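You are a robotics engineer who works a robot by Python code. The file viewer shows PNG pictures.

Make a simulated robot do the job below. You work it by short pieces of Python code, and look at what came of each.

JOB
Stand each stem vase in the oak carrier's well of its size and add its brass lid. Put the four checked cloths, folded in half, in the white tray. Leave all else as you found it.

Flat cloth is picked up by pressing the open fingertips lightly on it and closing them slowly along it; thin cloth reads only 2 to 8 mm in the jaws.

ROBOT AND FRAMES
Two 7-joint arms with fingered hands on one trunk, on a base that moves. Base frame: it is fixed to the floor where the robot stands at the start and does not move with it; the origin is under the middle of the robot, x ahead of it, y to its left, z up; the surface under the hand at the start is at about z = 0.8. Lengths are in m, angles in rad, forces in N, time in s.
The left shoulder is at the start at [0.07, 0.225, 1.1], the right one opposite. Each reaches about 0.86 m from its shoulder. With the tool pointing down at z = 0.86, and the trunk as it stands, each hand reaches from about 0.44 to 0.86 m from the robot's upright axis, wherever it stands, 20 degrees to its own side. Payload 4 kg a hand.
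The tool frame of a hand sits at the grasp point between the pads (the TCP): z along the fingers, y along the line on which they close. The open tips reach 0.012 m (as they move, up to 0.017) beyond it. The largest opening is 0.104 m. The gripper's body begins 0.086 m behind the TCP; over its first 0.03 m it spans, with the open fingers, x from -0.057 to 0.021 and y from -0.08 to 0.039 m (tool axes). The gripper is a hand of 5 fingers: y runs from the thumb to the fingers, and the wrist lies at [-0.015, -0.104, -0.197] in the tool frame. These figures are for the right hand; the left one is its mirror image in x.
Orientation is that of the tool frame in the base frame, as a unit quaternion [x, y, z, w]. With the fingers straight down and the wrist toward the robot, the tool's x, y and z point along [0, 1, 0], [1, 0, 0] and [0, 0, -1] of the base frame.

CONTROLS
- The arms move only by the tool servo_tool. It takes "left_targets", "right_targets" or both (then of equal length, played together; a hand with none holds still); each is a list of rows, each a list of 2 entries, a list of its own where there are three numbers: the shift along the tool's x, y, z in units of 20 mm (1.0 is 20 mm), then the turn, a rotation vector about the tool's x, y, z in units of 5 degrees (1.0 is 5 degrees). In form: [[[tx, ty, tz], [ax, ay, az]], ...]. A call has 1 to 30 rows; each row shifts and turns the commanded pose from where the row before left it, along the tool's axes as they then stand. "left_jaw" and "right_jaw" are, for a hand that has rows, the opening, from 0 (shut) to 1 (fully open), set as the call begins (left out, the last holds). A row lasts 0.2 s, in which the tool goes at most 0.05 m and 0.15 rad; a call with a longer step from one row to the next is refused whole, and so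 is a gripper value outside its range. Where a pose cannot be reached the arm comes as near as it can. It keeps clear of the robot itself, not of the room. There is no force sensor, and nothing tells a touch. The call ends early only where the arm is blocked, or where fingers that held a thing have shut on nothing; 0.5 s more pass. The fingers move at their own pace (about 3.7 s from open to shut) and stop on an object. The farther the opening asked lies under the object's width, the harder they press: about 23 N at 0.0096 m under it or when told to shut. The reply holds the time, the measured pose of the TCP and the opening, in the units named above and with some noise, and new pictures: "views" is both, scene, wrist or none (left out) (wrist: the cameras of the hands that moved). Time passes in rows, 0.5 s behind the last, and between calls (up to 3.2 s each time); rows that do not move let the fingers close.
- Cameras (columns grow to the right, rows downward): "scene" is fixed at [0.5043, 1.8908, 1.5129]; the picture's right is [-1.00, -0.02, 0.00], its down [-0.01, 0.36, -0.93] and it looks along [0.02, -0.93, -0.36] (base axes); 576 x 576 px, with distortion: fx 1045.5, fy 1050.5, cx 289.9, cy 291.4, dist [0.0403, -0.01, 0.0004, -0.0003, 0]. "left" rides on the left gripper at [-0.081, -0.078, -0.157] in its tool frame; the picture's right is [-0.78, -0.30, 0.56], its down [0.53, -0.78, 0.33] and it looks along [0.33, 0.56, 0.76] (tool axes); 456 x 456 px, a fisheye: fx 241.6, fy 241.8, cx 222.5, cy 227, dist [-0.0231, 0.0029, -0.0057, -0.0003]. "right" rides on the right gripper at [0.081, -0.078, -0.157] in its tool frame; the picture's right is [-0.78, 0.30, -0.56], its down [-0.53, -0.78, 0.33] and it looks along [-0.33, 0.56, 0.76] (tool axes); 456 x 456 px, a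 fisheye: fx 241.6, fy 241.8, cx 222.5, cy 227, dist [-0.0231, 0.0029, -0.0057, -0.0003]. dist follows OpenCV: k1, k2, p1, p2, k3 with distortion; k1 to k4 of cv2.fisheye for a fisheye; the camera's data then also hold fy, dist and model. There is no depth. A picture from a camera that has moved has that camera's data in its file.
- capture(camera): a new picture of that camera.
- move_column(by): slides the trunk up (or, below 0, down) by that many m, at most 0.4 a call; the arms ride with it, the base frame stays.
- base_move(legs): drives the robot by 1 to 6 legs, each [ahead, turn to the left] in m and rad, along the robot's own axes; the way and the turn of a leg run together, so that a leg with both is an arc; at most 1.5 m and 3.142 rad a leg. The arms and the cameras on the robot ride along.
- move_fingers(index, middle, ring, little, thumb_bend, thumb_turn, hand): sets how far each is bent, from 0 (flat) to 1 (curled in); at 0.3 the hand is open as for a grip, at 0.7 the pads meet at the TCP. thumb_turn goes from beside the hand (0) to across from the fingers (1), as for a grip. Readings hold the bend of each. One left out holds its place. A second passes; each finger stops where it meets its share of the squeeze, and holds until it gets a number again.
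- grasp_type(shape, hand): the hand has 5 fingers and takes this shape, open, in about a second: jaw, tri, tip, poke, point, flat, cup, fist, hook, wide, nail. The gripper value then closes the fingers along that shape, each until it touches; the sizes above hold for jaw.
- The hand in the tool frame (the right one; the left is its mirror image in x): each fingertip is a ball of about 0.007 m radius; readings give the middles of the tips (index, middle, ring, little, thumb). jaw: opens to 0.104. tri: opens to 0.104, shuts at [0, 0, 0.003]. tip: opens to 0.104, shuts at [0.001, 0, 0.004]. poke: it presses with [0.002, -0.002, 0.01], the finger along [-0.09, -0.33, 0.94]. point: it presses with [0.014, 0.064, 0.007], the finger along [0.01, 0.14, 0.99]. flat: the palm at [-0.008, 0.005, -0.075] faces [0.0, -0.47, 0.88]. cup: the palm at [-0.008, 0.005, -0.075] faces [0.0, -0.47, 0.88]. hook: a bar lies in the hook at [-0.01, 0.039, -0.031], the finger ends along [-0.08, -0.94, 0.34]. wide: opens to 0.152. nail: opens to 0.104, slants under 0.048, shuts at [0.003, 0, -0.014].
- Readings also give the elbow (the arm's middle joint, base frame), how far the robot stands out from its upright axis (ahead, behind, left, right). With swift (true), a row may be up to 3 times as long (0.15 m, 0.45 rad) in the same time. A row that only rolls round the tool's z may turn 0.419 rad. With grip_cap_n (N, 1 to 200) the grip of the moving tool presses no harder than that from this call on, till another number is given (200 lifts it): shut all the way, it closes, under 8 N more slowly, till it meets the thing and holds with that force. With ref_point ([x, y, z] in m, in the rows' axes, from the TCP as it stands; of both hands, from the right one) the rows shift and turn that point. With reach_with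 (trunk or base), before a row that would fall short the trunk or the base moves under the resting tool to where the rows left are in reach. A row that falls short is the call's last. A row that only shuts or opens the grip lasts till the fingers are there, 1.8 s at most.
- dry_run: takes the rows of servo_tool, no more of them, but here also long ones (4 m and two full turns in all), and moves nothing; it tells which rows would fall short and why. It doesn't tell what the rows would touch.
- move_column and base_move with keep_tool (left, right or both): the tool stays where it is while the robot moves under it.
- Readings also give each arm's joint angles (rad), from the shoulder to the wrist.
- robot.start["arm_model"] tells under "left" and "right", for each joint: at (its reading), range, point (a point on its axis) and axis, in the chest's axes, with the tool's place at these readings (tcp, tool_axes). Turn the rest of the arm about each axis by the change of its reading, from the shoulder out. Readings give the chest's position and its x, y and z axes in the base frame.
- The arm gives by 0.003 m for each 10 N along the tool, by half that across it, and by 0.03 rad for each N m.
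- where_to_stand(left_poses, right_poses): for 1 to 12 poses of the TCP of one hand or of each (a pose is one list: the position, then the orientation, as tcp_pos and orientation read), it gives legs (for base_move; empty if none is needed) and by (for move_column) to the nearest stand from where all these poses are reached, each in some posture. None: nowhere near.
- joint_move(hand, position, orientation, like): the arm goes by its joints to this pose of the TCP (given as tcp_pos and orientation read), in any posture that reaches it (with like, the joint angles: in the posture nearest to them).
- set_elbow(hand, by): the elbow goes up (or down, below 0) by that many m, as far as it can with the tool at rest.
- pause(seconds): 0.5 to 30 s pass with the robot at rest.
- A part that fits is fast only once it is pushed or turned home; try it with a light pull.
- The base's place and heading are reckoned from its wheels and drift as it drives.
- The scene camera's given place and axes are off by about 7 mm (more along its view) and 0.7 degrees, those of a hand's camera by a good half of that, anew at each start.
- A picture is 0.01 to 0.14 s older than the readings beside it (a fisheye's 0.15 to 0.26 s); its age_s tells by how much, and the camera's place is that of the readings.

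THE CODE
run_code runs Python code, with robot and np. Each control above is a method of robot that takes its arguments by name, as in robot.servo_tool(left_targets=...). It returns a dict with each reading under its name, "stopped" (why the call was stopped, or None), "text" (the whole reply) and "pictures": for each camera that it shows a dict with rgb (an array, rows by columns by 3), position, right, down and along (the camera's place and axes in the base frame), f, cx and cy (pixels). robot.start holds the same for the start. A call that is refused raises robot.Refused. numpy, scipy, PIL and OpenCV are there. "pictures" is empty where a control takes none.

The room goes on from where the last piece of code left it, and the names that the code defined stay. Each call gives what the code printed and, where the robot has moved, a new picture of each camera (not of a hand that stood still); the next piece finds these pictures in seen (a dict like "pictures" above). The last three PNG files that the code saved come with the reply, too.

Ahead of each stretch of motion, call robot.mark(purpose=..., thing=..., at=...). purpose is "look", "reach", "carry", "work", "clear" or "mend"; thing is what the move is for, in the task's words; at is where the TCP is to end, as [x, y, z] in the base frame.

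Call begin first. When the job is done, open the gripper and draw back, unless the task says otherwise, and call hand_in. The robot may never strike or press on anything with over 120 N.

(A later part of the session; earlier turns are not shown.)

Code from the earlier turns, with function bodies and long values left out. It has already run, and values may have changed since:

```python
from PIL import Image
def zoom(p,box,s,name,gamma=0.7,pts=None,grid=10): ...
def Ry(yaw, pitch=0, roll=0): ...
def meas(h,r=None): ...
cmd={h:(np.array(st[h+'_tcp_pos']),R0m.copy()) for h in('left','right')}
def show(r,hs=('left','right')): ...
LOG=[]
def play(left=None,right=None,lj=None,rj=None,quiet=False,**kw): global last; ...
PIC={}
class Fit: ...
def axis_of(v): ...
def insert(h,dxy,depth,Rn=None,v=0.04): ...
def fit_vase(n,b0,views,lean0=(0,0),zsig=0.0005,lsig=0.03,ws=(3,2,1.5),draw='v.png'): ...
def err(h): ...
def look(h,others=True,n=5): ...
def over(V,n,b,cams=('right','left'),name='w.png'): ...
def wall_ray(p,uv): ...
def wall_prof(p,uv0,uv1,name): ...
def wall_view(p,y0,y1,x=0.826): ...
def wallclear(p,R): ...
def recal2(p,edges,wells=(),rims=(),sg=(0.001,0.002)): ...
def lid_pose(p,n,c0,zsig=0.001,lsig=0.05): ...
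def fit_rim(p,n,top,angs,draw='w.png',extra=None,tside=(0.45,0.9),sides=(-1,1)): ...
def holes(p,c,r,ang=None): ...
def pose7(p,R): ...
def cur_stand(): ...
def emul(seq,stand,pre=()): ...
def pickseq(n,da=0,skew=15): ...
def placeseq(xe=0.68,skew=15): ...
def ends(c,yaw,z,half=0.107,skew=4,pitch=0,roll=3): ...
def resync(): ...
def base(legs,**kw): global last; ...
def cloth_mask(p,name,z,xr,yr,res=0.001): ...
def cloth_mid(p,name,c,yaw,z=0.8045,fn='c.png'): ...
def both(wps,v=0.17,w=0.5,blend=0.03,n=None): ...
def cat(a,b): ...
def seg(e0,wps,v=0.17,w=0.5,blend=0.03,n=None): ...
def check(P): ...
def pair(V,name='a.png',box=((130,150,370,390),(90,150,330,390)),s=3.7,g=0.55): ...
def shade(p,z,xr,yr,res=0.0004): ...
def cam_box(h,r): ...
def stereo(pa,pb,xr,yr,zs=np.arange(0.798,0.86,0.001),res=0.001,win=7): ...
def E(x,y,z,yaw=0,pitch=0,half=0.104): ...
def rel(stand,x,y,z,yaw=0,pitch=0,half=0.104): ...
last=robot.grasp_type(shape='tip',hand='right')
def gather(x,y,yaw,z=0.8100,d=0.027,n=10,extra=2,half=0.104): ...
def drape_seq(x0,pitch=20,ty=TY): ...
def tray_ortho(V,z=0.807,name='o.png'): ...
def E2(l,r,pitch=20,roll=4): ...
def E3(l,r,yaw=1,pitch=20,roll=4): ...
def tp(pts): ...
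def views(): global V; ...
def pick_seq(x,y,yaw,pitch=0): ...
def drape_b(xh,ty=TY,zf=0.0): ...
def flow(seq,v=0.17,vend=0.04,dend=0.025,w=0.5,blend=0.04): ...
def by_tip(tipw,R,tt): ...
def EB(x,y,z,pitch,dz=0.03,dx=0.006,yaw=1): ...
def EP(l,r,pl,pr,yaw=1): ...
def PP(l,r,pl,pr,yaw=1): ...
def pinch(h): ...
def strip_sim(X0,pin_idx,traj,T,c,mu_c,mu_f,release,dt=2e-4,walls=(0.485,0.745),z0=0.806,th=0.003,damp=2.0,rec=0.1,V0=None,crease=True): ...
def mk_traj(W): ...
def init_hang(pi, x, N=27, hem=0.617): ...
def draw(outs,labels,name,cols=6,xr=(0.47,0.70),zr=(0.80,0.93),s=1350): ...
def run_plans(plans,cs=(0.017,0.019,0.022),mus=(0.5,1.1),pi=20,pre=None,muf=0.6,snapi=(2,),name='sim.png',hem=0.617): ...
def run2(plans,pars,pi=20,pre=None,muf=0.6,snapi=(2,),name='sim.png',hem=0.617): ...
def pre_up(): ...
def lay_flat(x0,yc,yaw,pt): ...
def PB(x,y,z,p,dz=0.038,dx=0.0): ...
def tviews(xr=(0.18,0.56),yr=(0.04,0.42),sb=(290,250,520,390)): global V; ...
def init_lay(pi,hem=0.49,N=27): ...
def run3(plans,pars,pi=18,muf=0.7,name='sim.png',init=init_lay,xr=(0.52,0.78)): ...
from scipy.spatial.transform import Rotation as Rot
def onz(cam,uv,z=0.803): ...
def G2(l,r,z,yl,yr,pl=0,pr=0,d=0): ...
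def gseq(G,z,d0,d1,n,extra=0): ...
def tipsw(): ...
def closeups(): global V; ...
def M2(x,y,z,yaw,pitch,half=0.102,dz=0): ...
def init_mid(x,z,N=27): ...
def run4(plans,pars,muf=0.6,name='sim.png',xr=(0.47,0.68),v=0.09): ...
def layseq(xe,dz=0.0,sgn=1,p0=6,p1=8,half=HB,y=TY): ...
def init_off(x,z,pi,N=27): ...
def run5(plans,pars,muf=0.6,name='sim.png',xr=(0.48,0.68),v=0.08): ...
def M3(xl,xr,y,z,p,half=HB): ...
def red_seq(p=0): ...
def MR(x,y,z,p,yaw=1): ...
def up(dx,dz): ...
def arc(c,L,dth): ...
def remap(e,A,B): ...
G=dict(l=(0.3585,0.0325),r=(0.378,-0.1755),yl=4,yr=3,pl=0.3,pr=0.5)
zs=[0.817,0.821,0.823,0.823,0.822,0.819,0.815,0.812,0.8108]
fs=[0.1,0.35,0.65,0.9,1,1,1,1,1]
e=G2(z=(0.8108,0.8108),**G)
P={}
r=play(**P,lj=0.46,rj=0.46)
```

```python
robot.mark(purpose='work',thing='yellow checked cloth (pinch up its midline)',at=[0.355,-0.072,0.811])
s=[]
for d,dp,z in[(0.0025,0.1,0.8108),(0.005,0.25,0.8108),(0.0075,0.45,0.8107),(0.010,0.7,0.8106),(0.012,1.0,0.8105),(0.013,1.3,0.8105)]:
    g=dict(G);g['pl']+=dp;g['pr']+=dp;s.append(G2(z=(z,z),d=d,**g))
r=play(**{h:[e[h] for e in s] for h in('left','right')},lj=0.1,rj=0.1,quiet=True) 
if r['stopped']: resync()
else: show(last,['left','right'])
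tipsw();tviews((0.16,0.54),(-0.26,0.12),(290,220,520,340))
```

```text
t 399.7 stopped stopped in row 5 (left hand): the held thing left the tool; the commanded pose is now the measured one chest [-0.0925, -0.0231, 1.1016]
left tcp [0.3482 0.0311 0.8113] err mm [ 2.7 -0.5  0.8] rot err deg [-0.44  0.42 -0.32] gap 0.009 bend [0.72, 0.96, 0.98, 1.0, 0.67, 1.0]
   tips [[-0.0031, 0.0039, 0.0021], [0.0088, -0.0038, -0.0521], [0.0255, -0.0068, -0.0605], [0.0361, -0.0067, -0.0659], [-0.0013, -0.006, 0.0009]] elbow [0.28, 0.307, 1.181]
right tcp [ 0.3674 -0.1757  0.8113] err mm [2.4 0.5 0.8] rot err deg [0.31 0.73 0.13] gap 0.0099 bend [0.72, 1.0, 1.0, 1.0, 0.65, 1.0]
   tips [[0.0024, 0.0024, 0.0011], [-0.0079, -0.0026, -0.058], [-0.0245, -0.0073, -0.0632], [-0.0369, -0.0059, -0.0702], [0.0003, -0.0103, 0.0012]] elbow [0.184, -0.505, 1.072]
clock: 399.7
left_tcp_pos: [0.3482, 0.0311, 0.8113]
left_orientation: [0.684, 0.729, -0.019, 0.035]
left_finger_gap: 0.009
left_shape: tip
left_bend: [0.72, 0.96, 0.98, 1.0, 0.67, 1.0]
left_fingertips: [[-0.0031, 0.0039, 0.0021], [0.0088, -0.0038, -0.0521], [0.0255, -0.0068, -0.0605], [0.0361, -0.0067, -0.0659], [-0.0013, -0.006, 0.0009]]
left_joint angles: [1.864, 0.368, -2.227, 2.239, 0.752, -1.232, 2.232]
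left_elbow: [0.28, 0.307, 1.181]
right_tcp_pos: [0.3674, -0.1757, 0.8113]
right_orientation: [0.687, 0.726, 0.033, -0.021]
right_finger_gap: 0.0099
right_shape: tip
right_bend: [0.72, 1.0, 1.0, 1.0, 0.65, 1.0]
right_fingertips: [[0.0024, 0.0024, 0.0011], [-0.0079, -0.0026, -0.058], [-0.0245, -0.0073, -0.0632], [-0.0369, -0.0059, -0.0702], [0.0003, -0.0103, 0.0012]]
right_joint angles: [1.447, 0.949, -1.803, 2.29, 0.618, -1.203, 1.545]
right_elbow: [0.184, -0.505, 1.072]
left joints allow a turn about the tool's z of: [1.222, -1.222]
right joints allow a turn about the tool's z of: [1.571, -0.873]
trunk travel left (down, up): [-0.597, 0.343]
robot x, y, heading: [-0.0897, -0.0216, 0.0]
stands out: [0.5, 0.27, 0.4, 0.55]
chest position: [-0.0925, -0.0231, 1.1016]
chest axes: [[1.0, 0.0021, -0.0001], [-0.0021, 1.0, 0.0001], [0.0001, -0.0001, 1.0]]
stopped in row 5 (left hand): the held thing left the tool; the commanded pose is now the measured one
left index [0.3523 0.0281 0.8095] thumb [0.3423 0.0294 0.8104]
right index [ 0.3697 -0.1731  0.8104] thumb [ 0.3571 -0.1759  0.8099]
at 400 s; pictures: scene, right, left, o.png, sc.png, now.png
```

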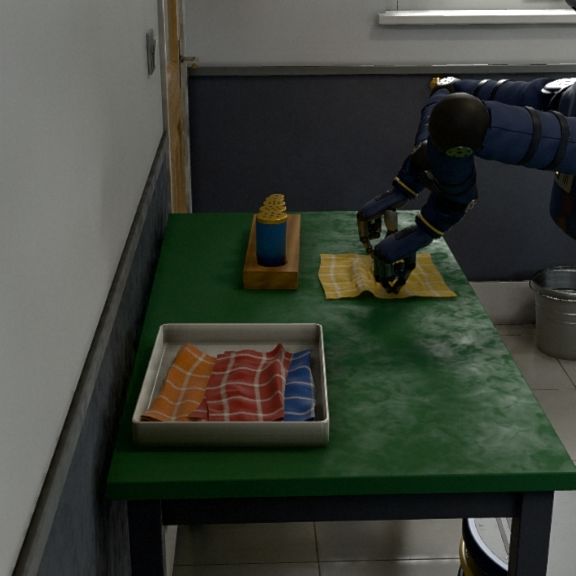

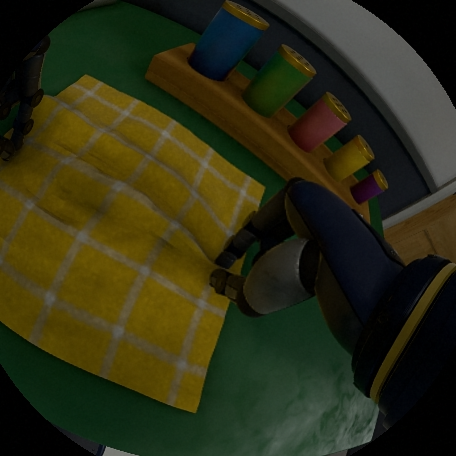

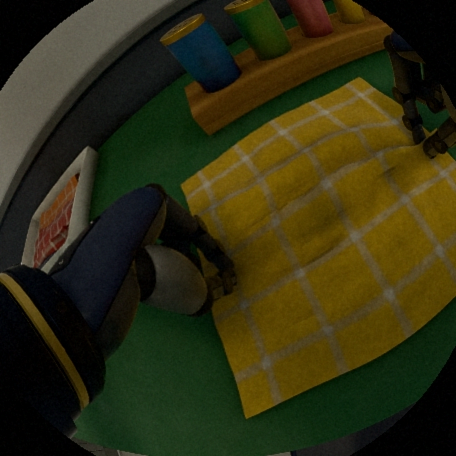

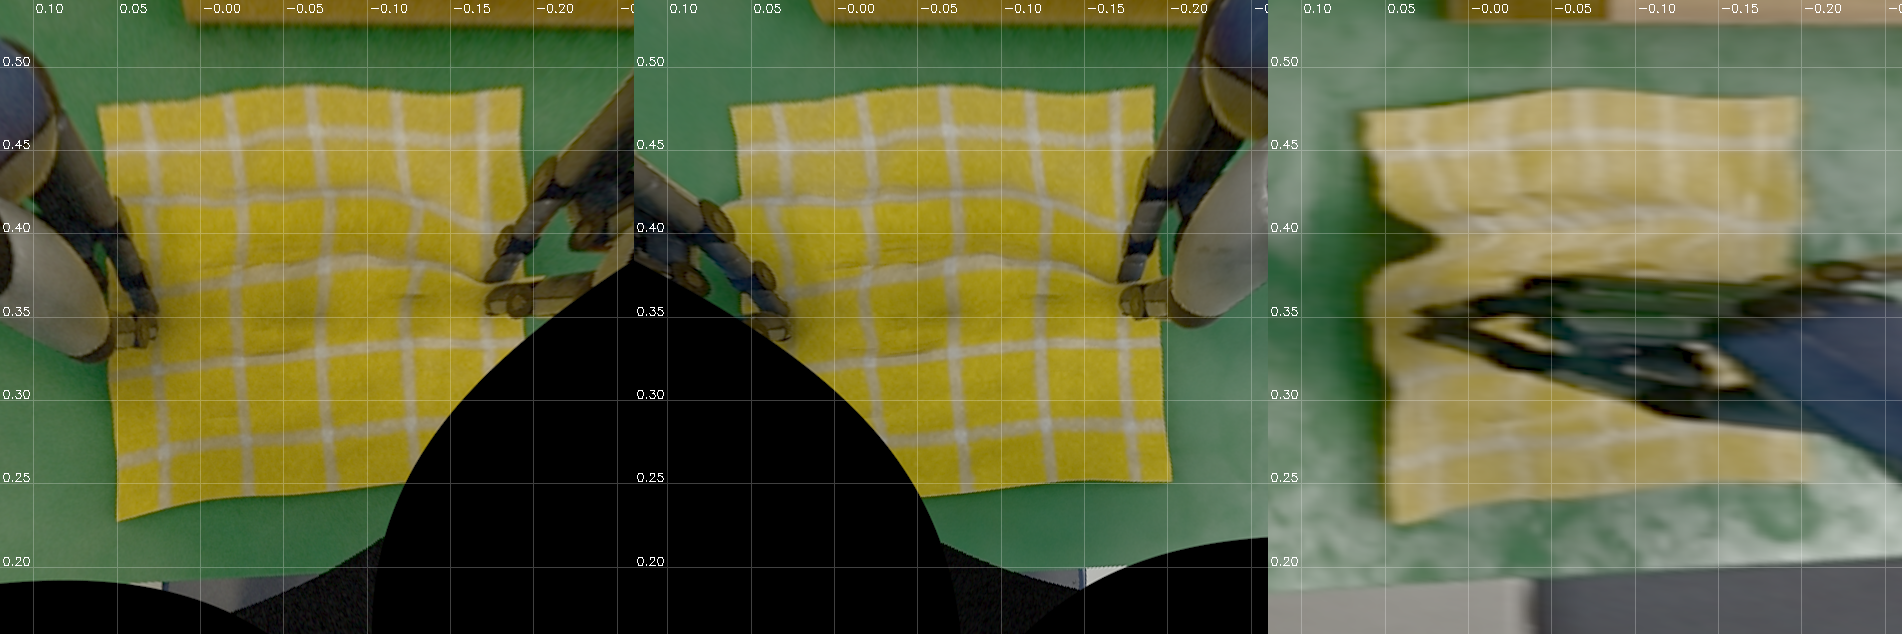

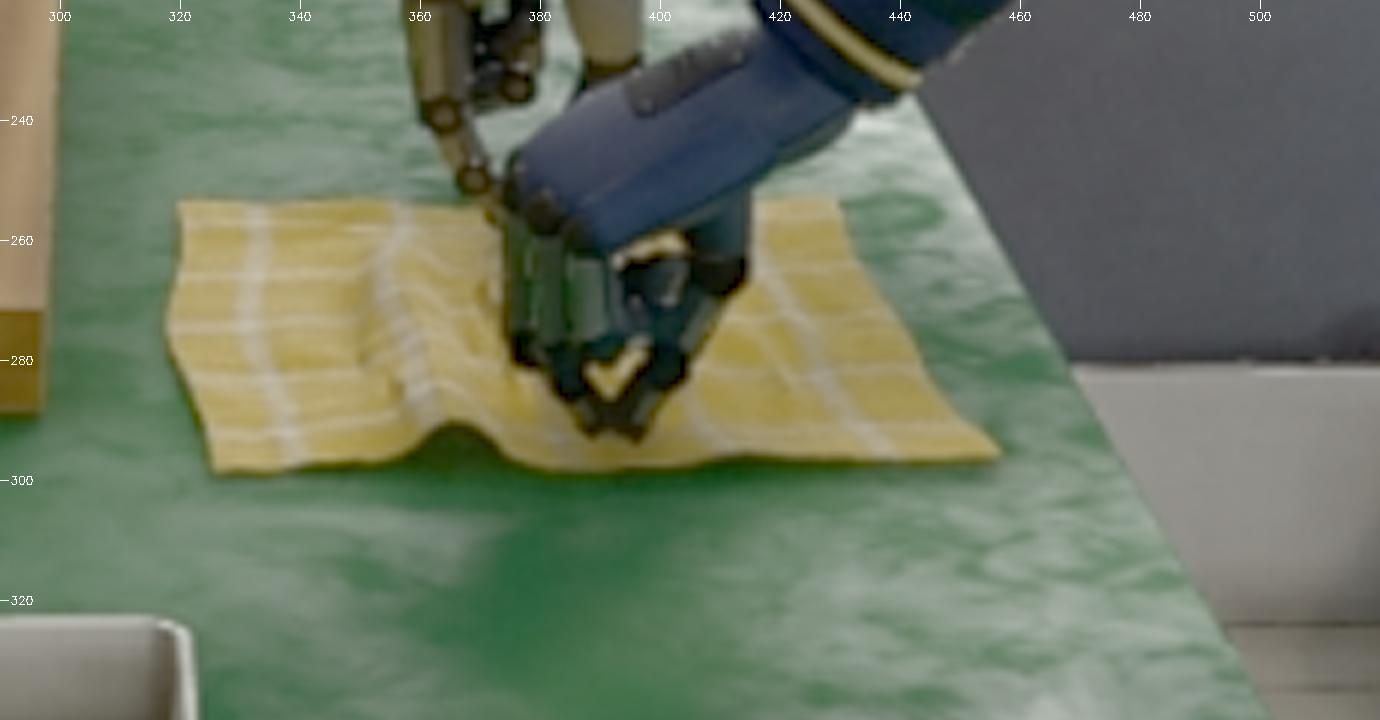

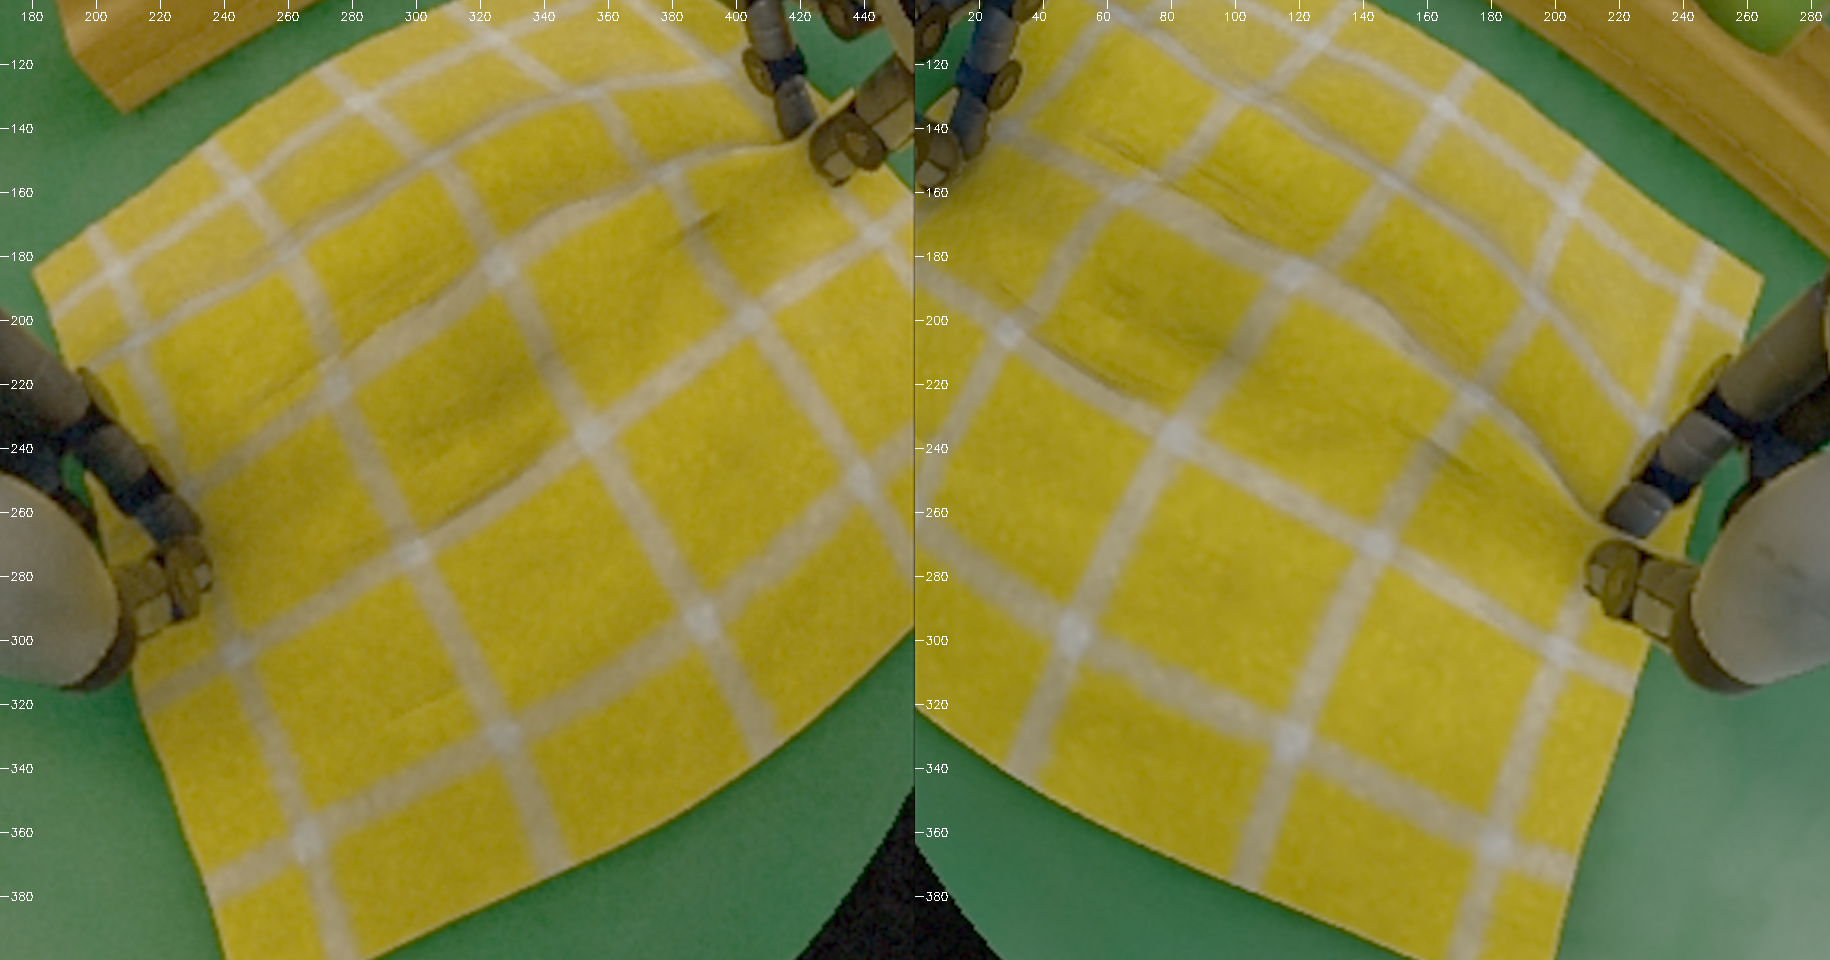

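```python
resync()
ks=[(k,PIC[k]['read']['clock']) for k in PIC if k.startswith('right') and 324<PIC[k]['read']['clock']<331]
print(ks)
for l in LOG:
    if 321<l['clock']<333: print(l['clock'],l['left_tcp_pos'],l['right_tcp_pos'])
sel={}
for k,t in ks: sel[t]=k
ims=[np.hstack([zoom(PIC[k.replace('right','left')],(200,60,456,330),2.2,None,0.5,grid=0),zoom(PIC[k],(0,100,280,370),2.2,None,0.5,grid=0)]) for t,k in sel.items()]
Image.fromarray(np.vstack(ims[:3])).save('a.png')
closeups()
```

```text
[('right334', 325.7), ('right337', 326.9), ('right340', 328.0), ('right343', 328.0), ('right346', 330.1)]
321.8 [0.3854, 0.3558, 0.836] [0.5372, 0.1667, 0.8182]
325.7 [0.4223, 0.335, 0.8949] [0.4255, 0.1575, 0.8126]
326.9 [0.4269, 0.3373, 0.9078] [0.4257, 0.1575, 0.813]
328.0 [0.4272, 0.3373, 0.9078] [0.4237, 0.157, 0.8111]
330.1 [0.427, 0.3345, 0.9023] [0.4237, 0.1573, 0.8119]
332.5 [0.4333, 0.3911, 0.9874] [0.4379, 0.1876, 0.9877]
at 400 s; pictures: a.png, now.png
```

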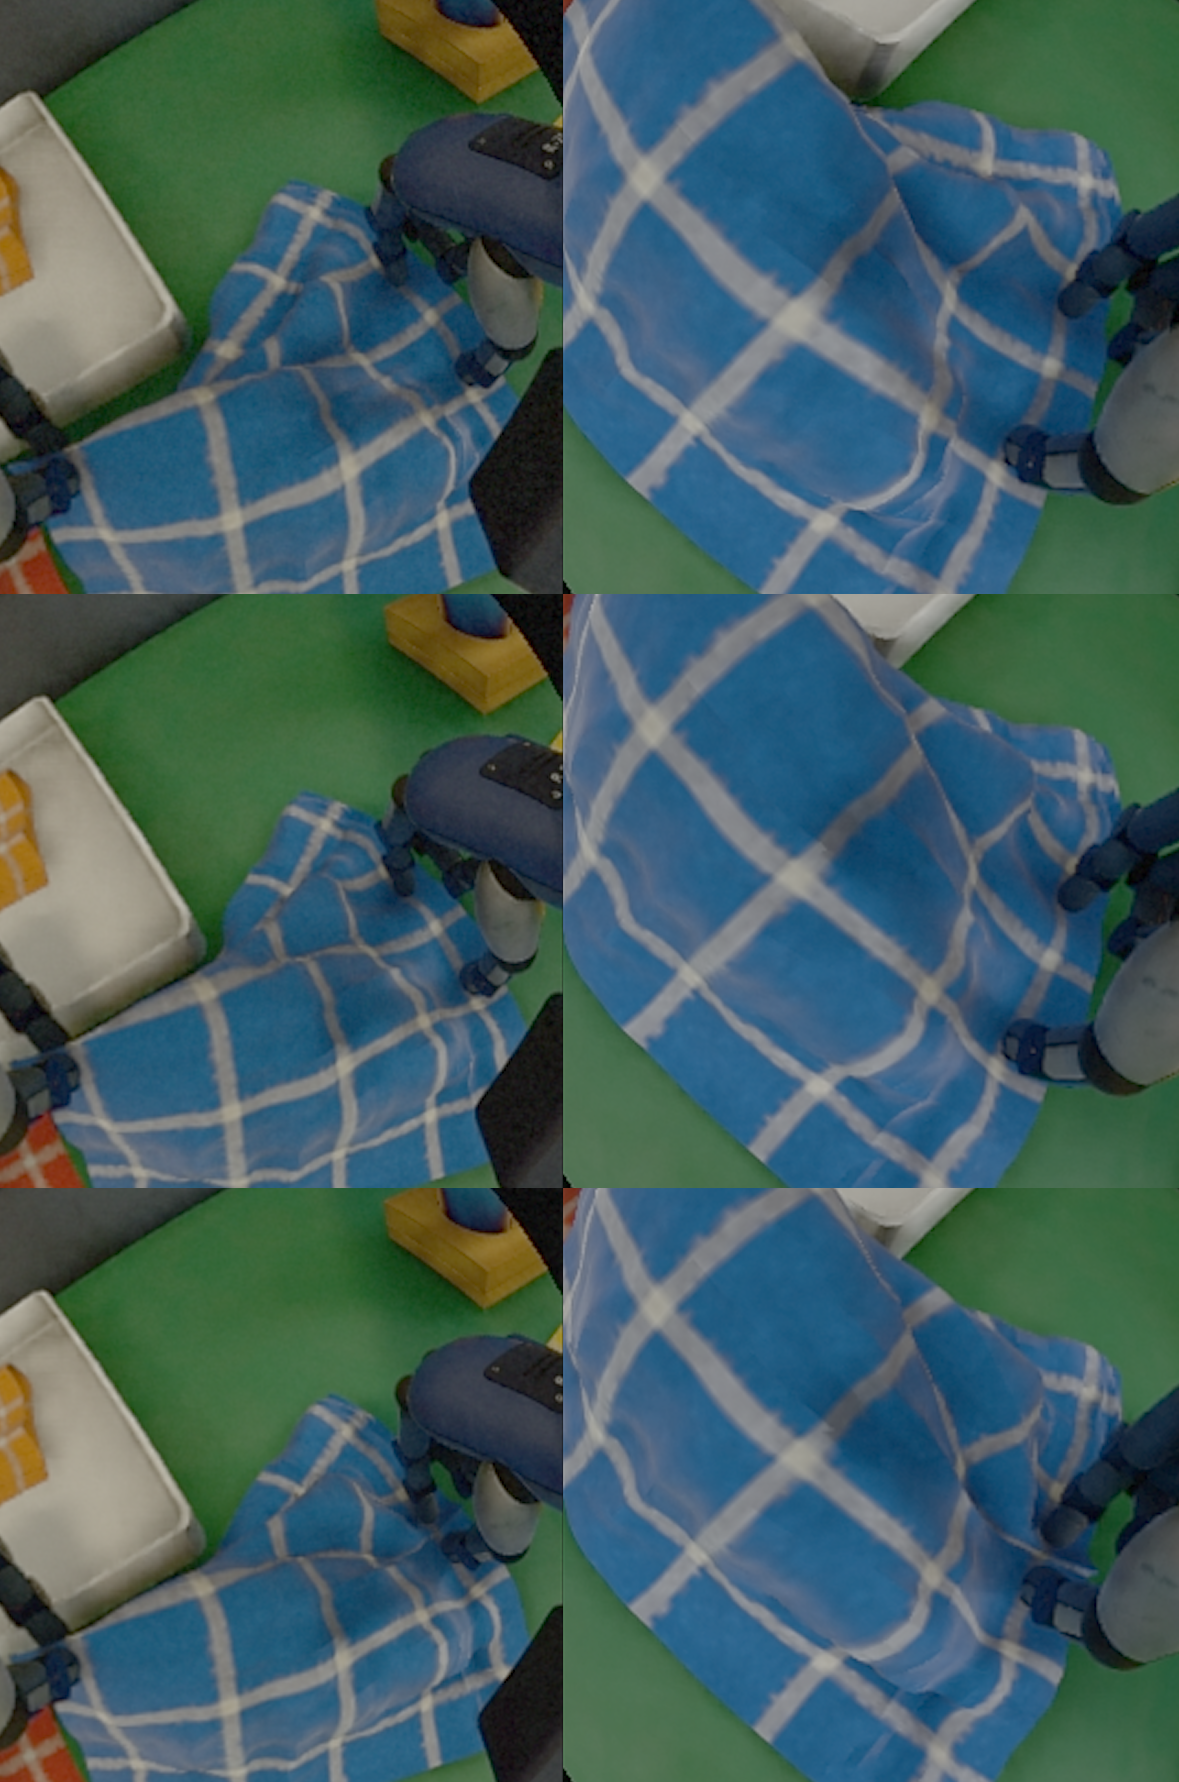

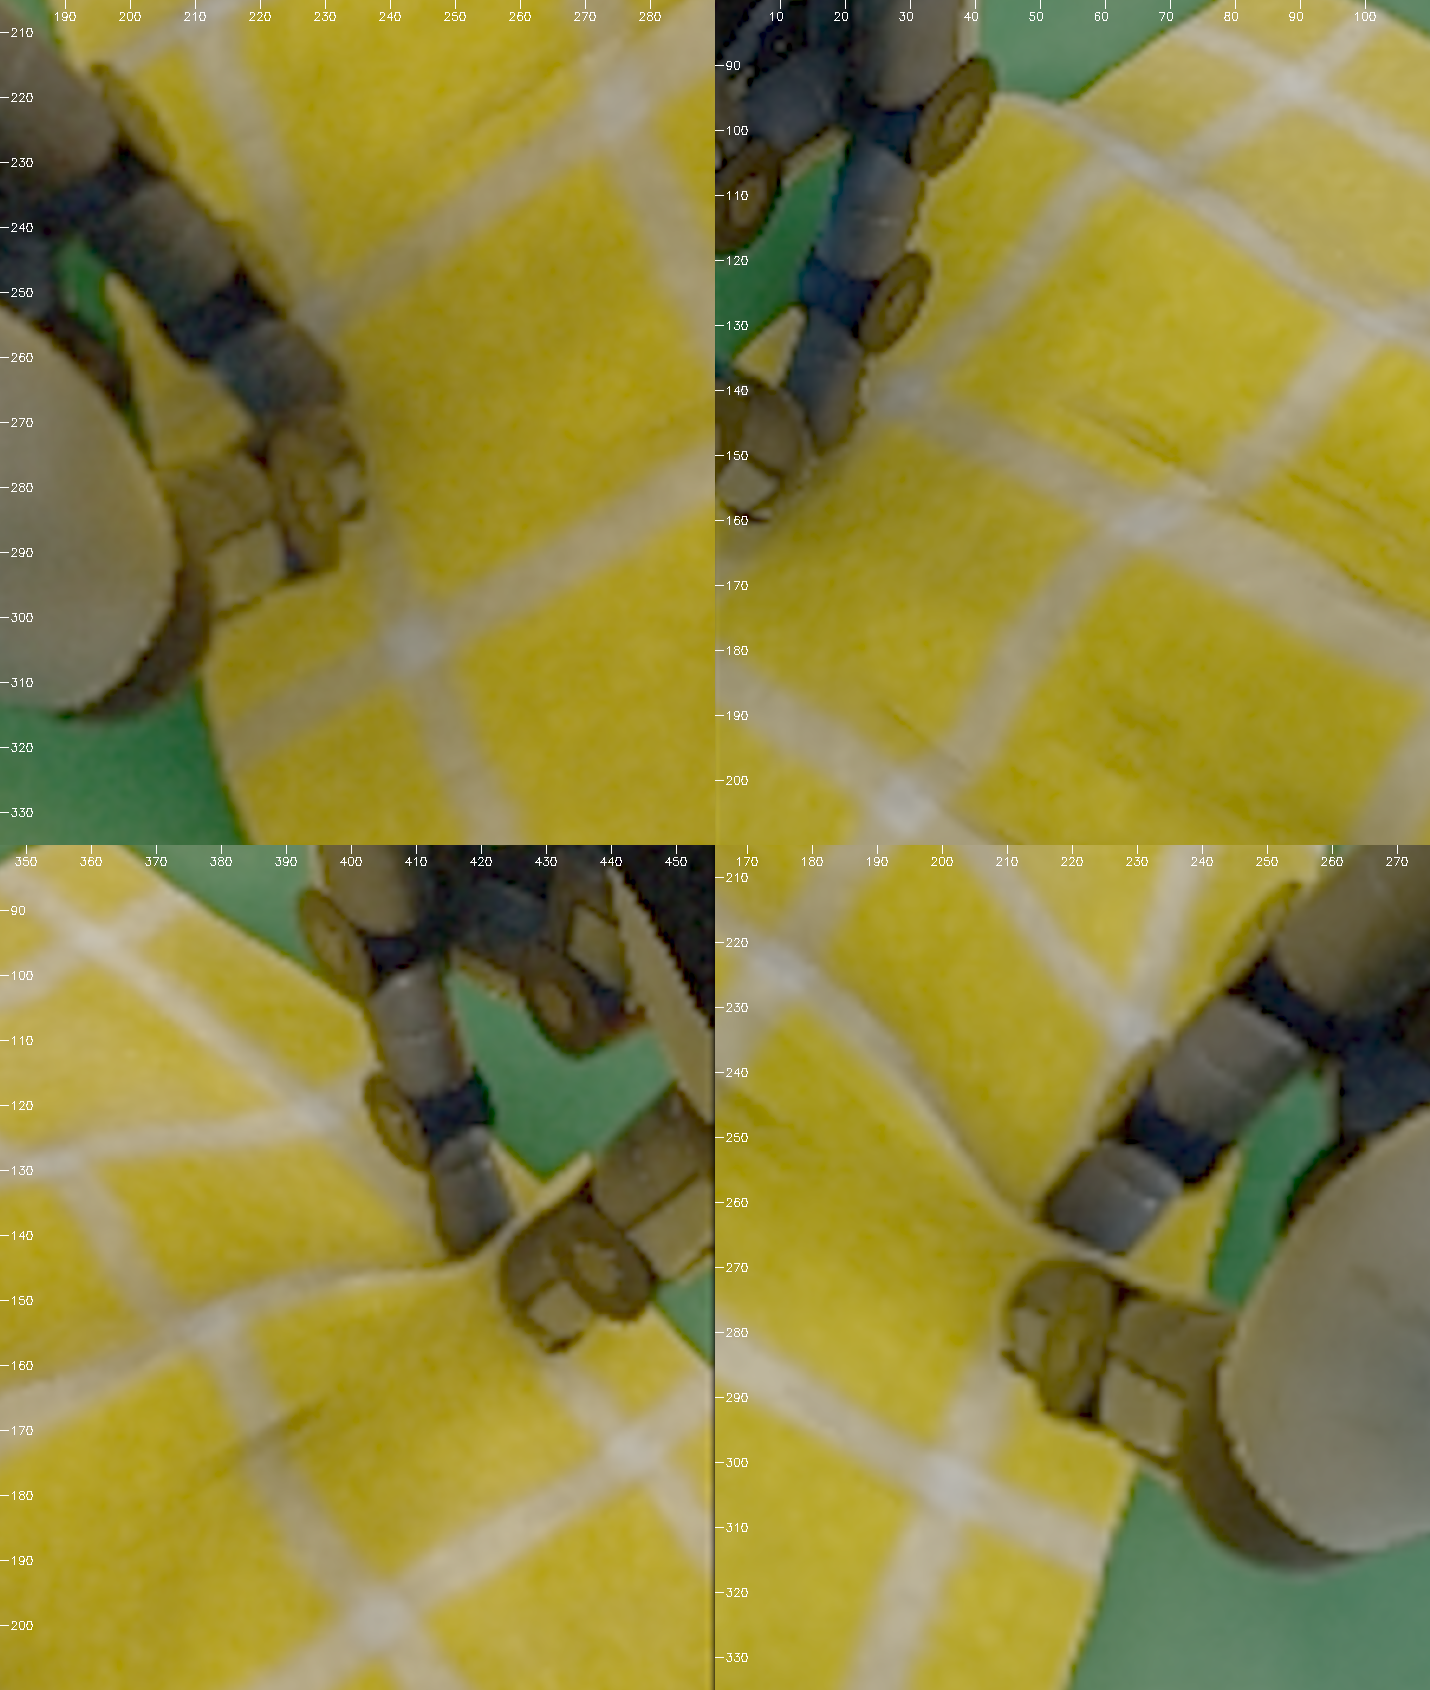

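```python
tt=[0,0.031,0.0042]
def LT(x,z,p,y=0.030,yaw=4): return by_tip((x,y,z),Ry(yaw,p,-4),tt)
p0,R0=cmd['left']
Lp=[(p0+[0.001,0,0.006],R0),LT(0.383,0.819,-1),LT(0.387,0.824,-3),LT(0.391,0.826,-5.5),LT(0.393,0.824,-8),LT(0.393,0.819,-9.5),LT(0.393,0.813,-10),LT(0.393,0.8088,-10),LT(0.393,0.8068,-10),
    LT(0.390,0.8068,-10),LT(0.385,0.8068,-10),LT(0.380,0.8068,-10),LT(0.375,0.8068,-10),LT(0.371,0.8068,-10)]
p0,R0=cmd['right']
Rp=[(np.array([p0[0],p0[1],0.8122]),R0)]*len(Lp)
P=dict(left=Lp,right=Rp)
if check(P):
    robot.mark(purpose='mend',thing='yellow checked cloth (left pinch missed, raise a ridge at the midline)',at=list(map(float,Lp[-1][0])))
    r=play(**P,lj=0.46,rj=0.0)
    if r['stopped']: resync()
    tipsw();tviews((0.16,0.54),(-0.26,0.12),(290,220,520,340))
```

```text
t 403.0 stopped None chest [-0.0929, -0.023, 1.1015]
left tcp [0.3426 0.0281 0.8179] err mm [ 1.3 -0.1  1.6] rot err deg [ 0.07 -0.51  0.14] gap 0.0476 bend [0.51, 0.93, 0.95, 0.96, 0.51, 1.0]
   tips [[0.0006, 0.0316, 0.004], [0.0089, -0.0041, -0.0468], [0.0246, -0.0083, -0.0552], [0.0373, -0.0074, -0.062], [0.0001, -0.0312, 0.0029]] elbow [0.274, 0.316, 1.191]
right tcp [ 0.3678 -0.1755  0.8127] err mm [0.4 0.2 0.5] rot err deg [-0.08 -0.08 -0.  ] gap 0.0015 bend [0.72, 1.0, 1.0, 1.0, 0.67, 1.0]
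   tips [[0.0024, 0.0016, 0.0023], [-0.0086, -0.0019, -0.0586], [-0.0249, -0.0053, -0.0652], [-0.0373, -0.0049, -0.0699], [-0.0002, -0.0114, 0.0028]] elbow [0.184, -0.505, 1.072]
left index [0.373  0.0306 0.8087] thumb [0.3114 0.0257 0.8202]
right index [ 0.3693 -0.1729  0.8106] thumb [ 0.3565 -0.1761  0.8097]
at 403 s; pictures: scene, right, left, o.png, sc.png, now.png
```

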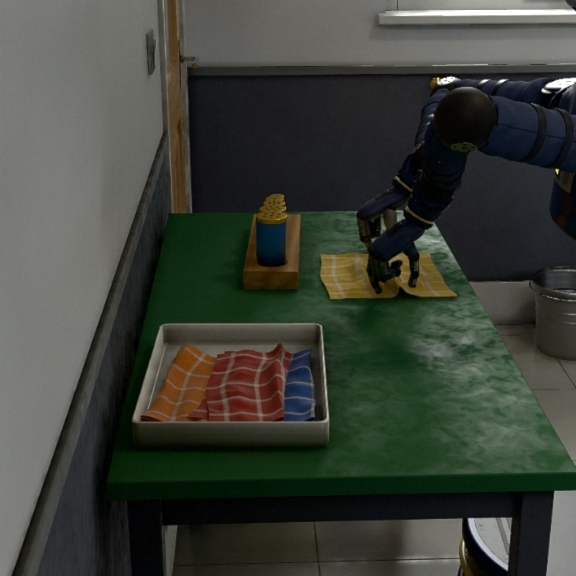

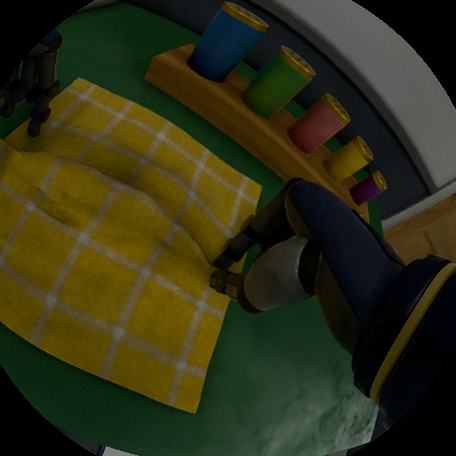

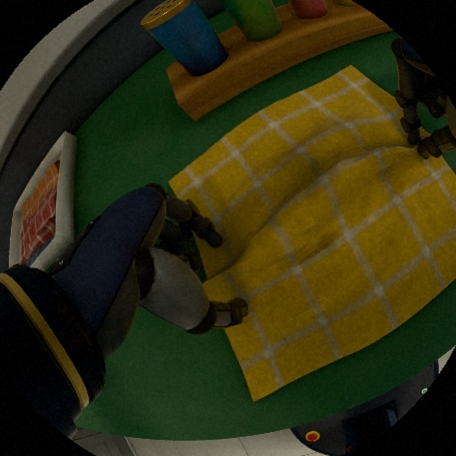

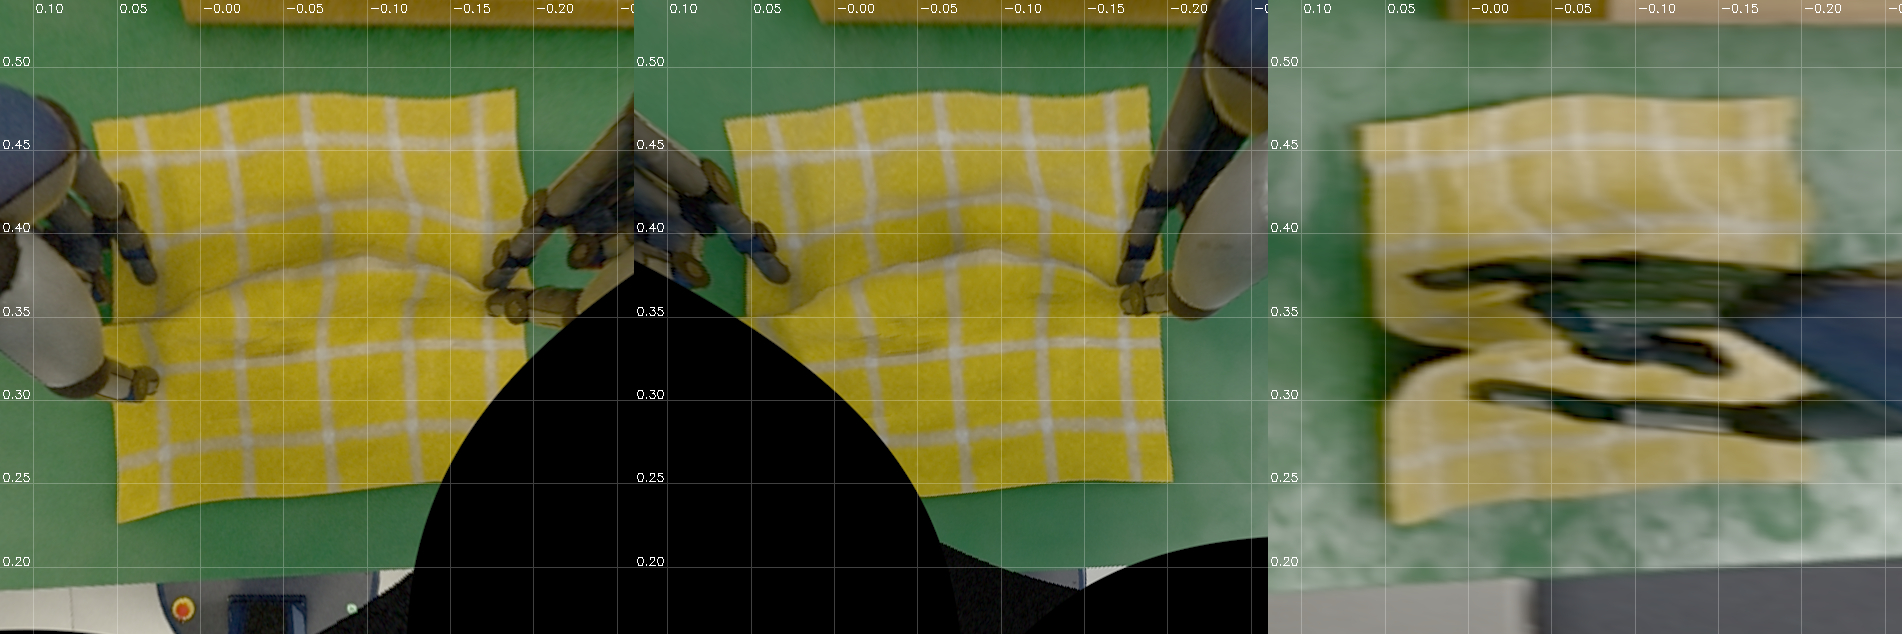

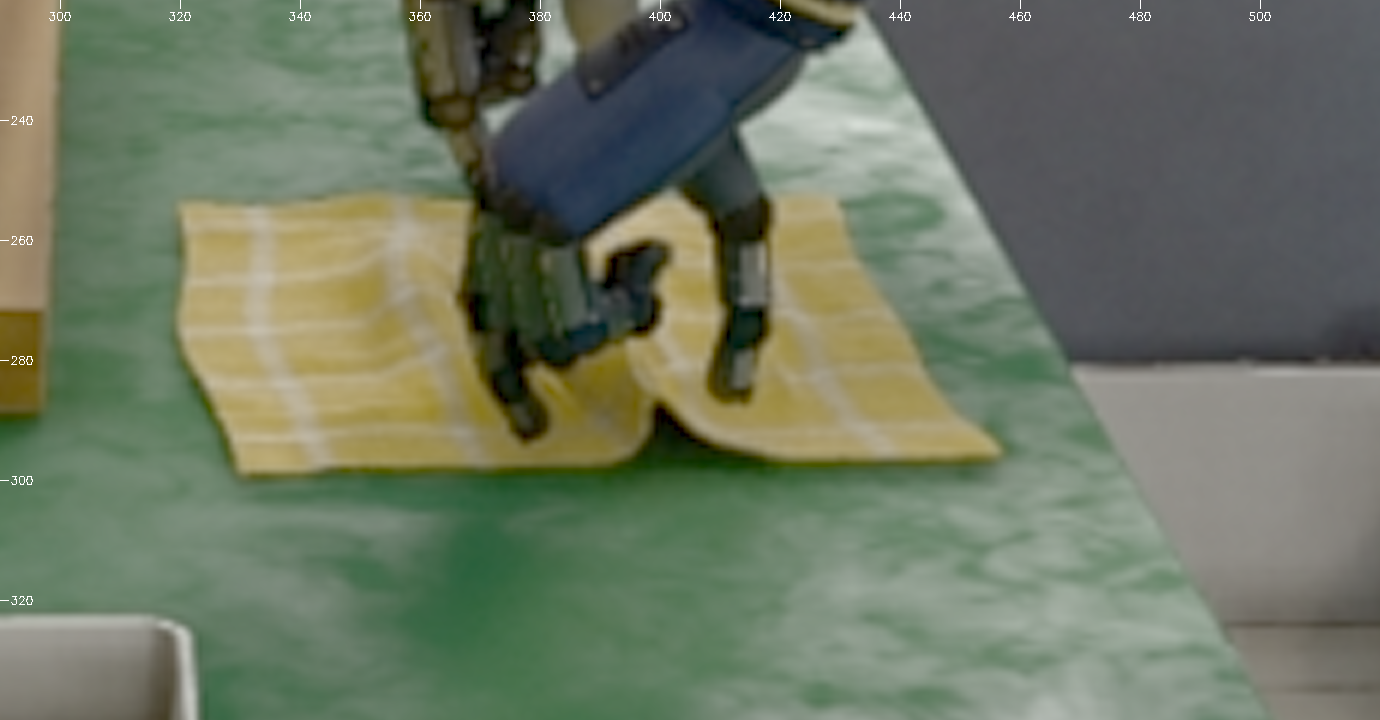

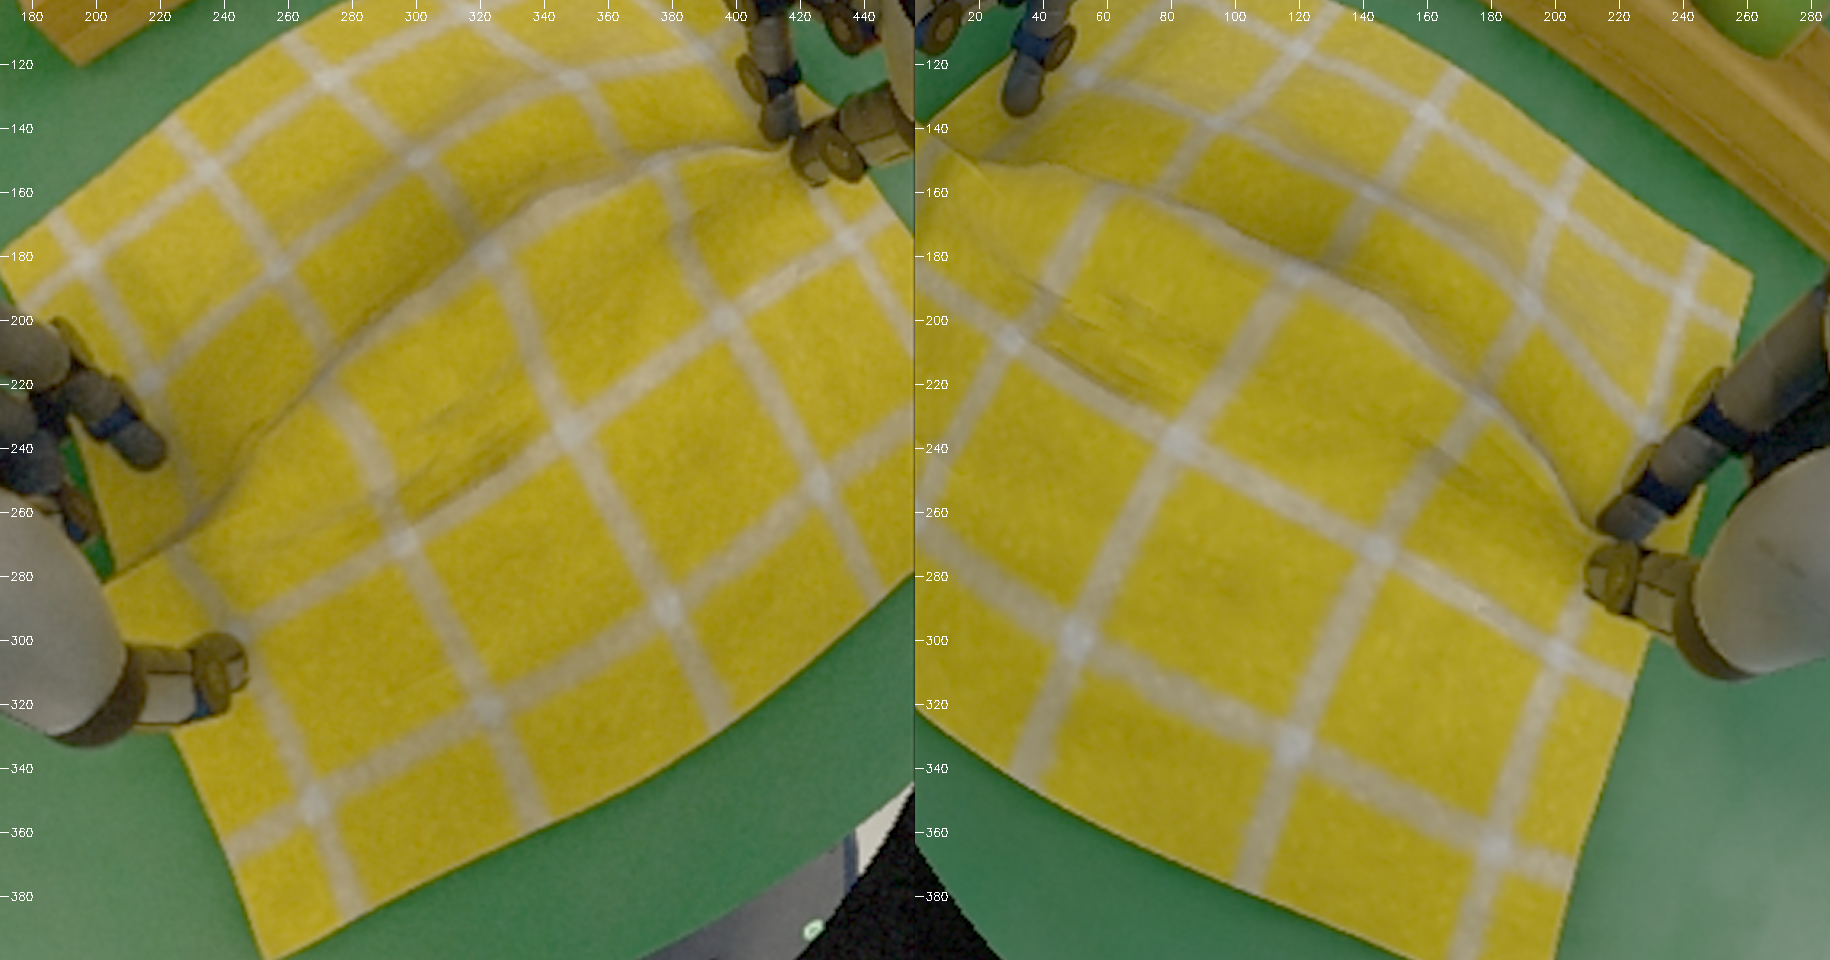

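```python
robot.mark(purpose='work',thing='yellow checked cloth (pinch up its midline)',at=[0.36,0.03,0.812])
play(left=[LT(0.372,0.8072,-6,y=0.031),LT(0.372,0.8078,-2.5,y=0.031),LT(0.372,0.8082,-0.3,y=0.031)],quiet=True)
tipsw()
p0,R0=cmd['left'];u=np.array([np.cos(np.radians(4)),np.sin(np.radians(4)),0])
Lp=[]
for i,(d,z,pt) in enumerate([(0.003,0.8124,-0.2),(0.0058,0.8124,0),(0.0085,0.8124,0.2),(0.011,0.8124,0.4),(0.0135,0.8123,0.6),(0.0158,0.8122,0.8),(0.0175,0.8121,1),(0.0185,0.812,1),(0.0185,0.812,1)]):
    Lp.append((np.r_[(p0+d*u)[:2],z],Ry(4,pt,-4)))
r=play(left=Lp,lj=0.0)
if r['stopped']: resync()
tipsw();tviews((0.16,0.54),(-0.26,0.12),(290,220,520,340));closeups()
```

```text
left index [0.3697 0.0311 0.8081] thumb [0.3098 0.0273 0.8101]
right index [ 0.3693 -0.1729  0.8106] thumb [ 0.3565 -0.1761  0.8097]
t 406.6 stopped None chest [-0.093, -0.023, 1.103]
left tcp [0.3596 0.0306 0.8131] err mm [0.1 0.2 1.1] rot err deg [-0.01  0.09  0.  ] gap 0.0039 bend [0.69, 0.93, 0.95, 0.96, 0.64, 1.0]
   tips [[-0.0022, 0.0033, 0.0043], [0.0089, -0.0041, -0.0468], [0.0246, -0.0083, -0.0552], [0.0373, -0.0074, -0.062], [0.0, -0.0173, 0.0039]] elbow [0.28, 0.304, 1.185]
left index [0.3631 0.0283 0.809 ] thumb [0.3424 0.0291 0.8089]
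right index [ 0.3691 -0.1729  0.8106] thumb [ 0.3563 -0.1761  0.8097]
at 407 s; pictures: scene, left, o.png, sc.png, now.png
```

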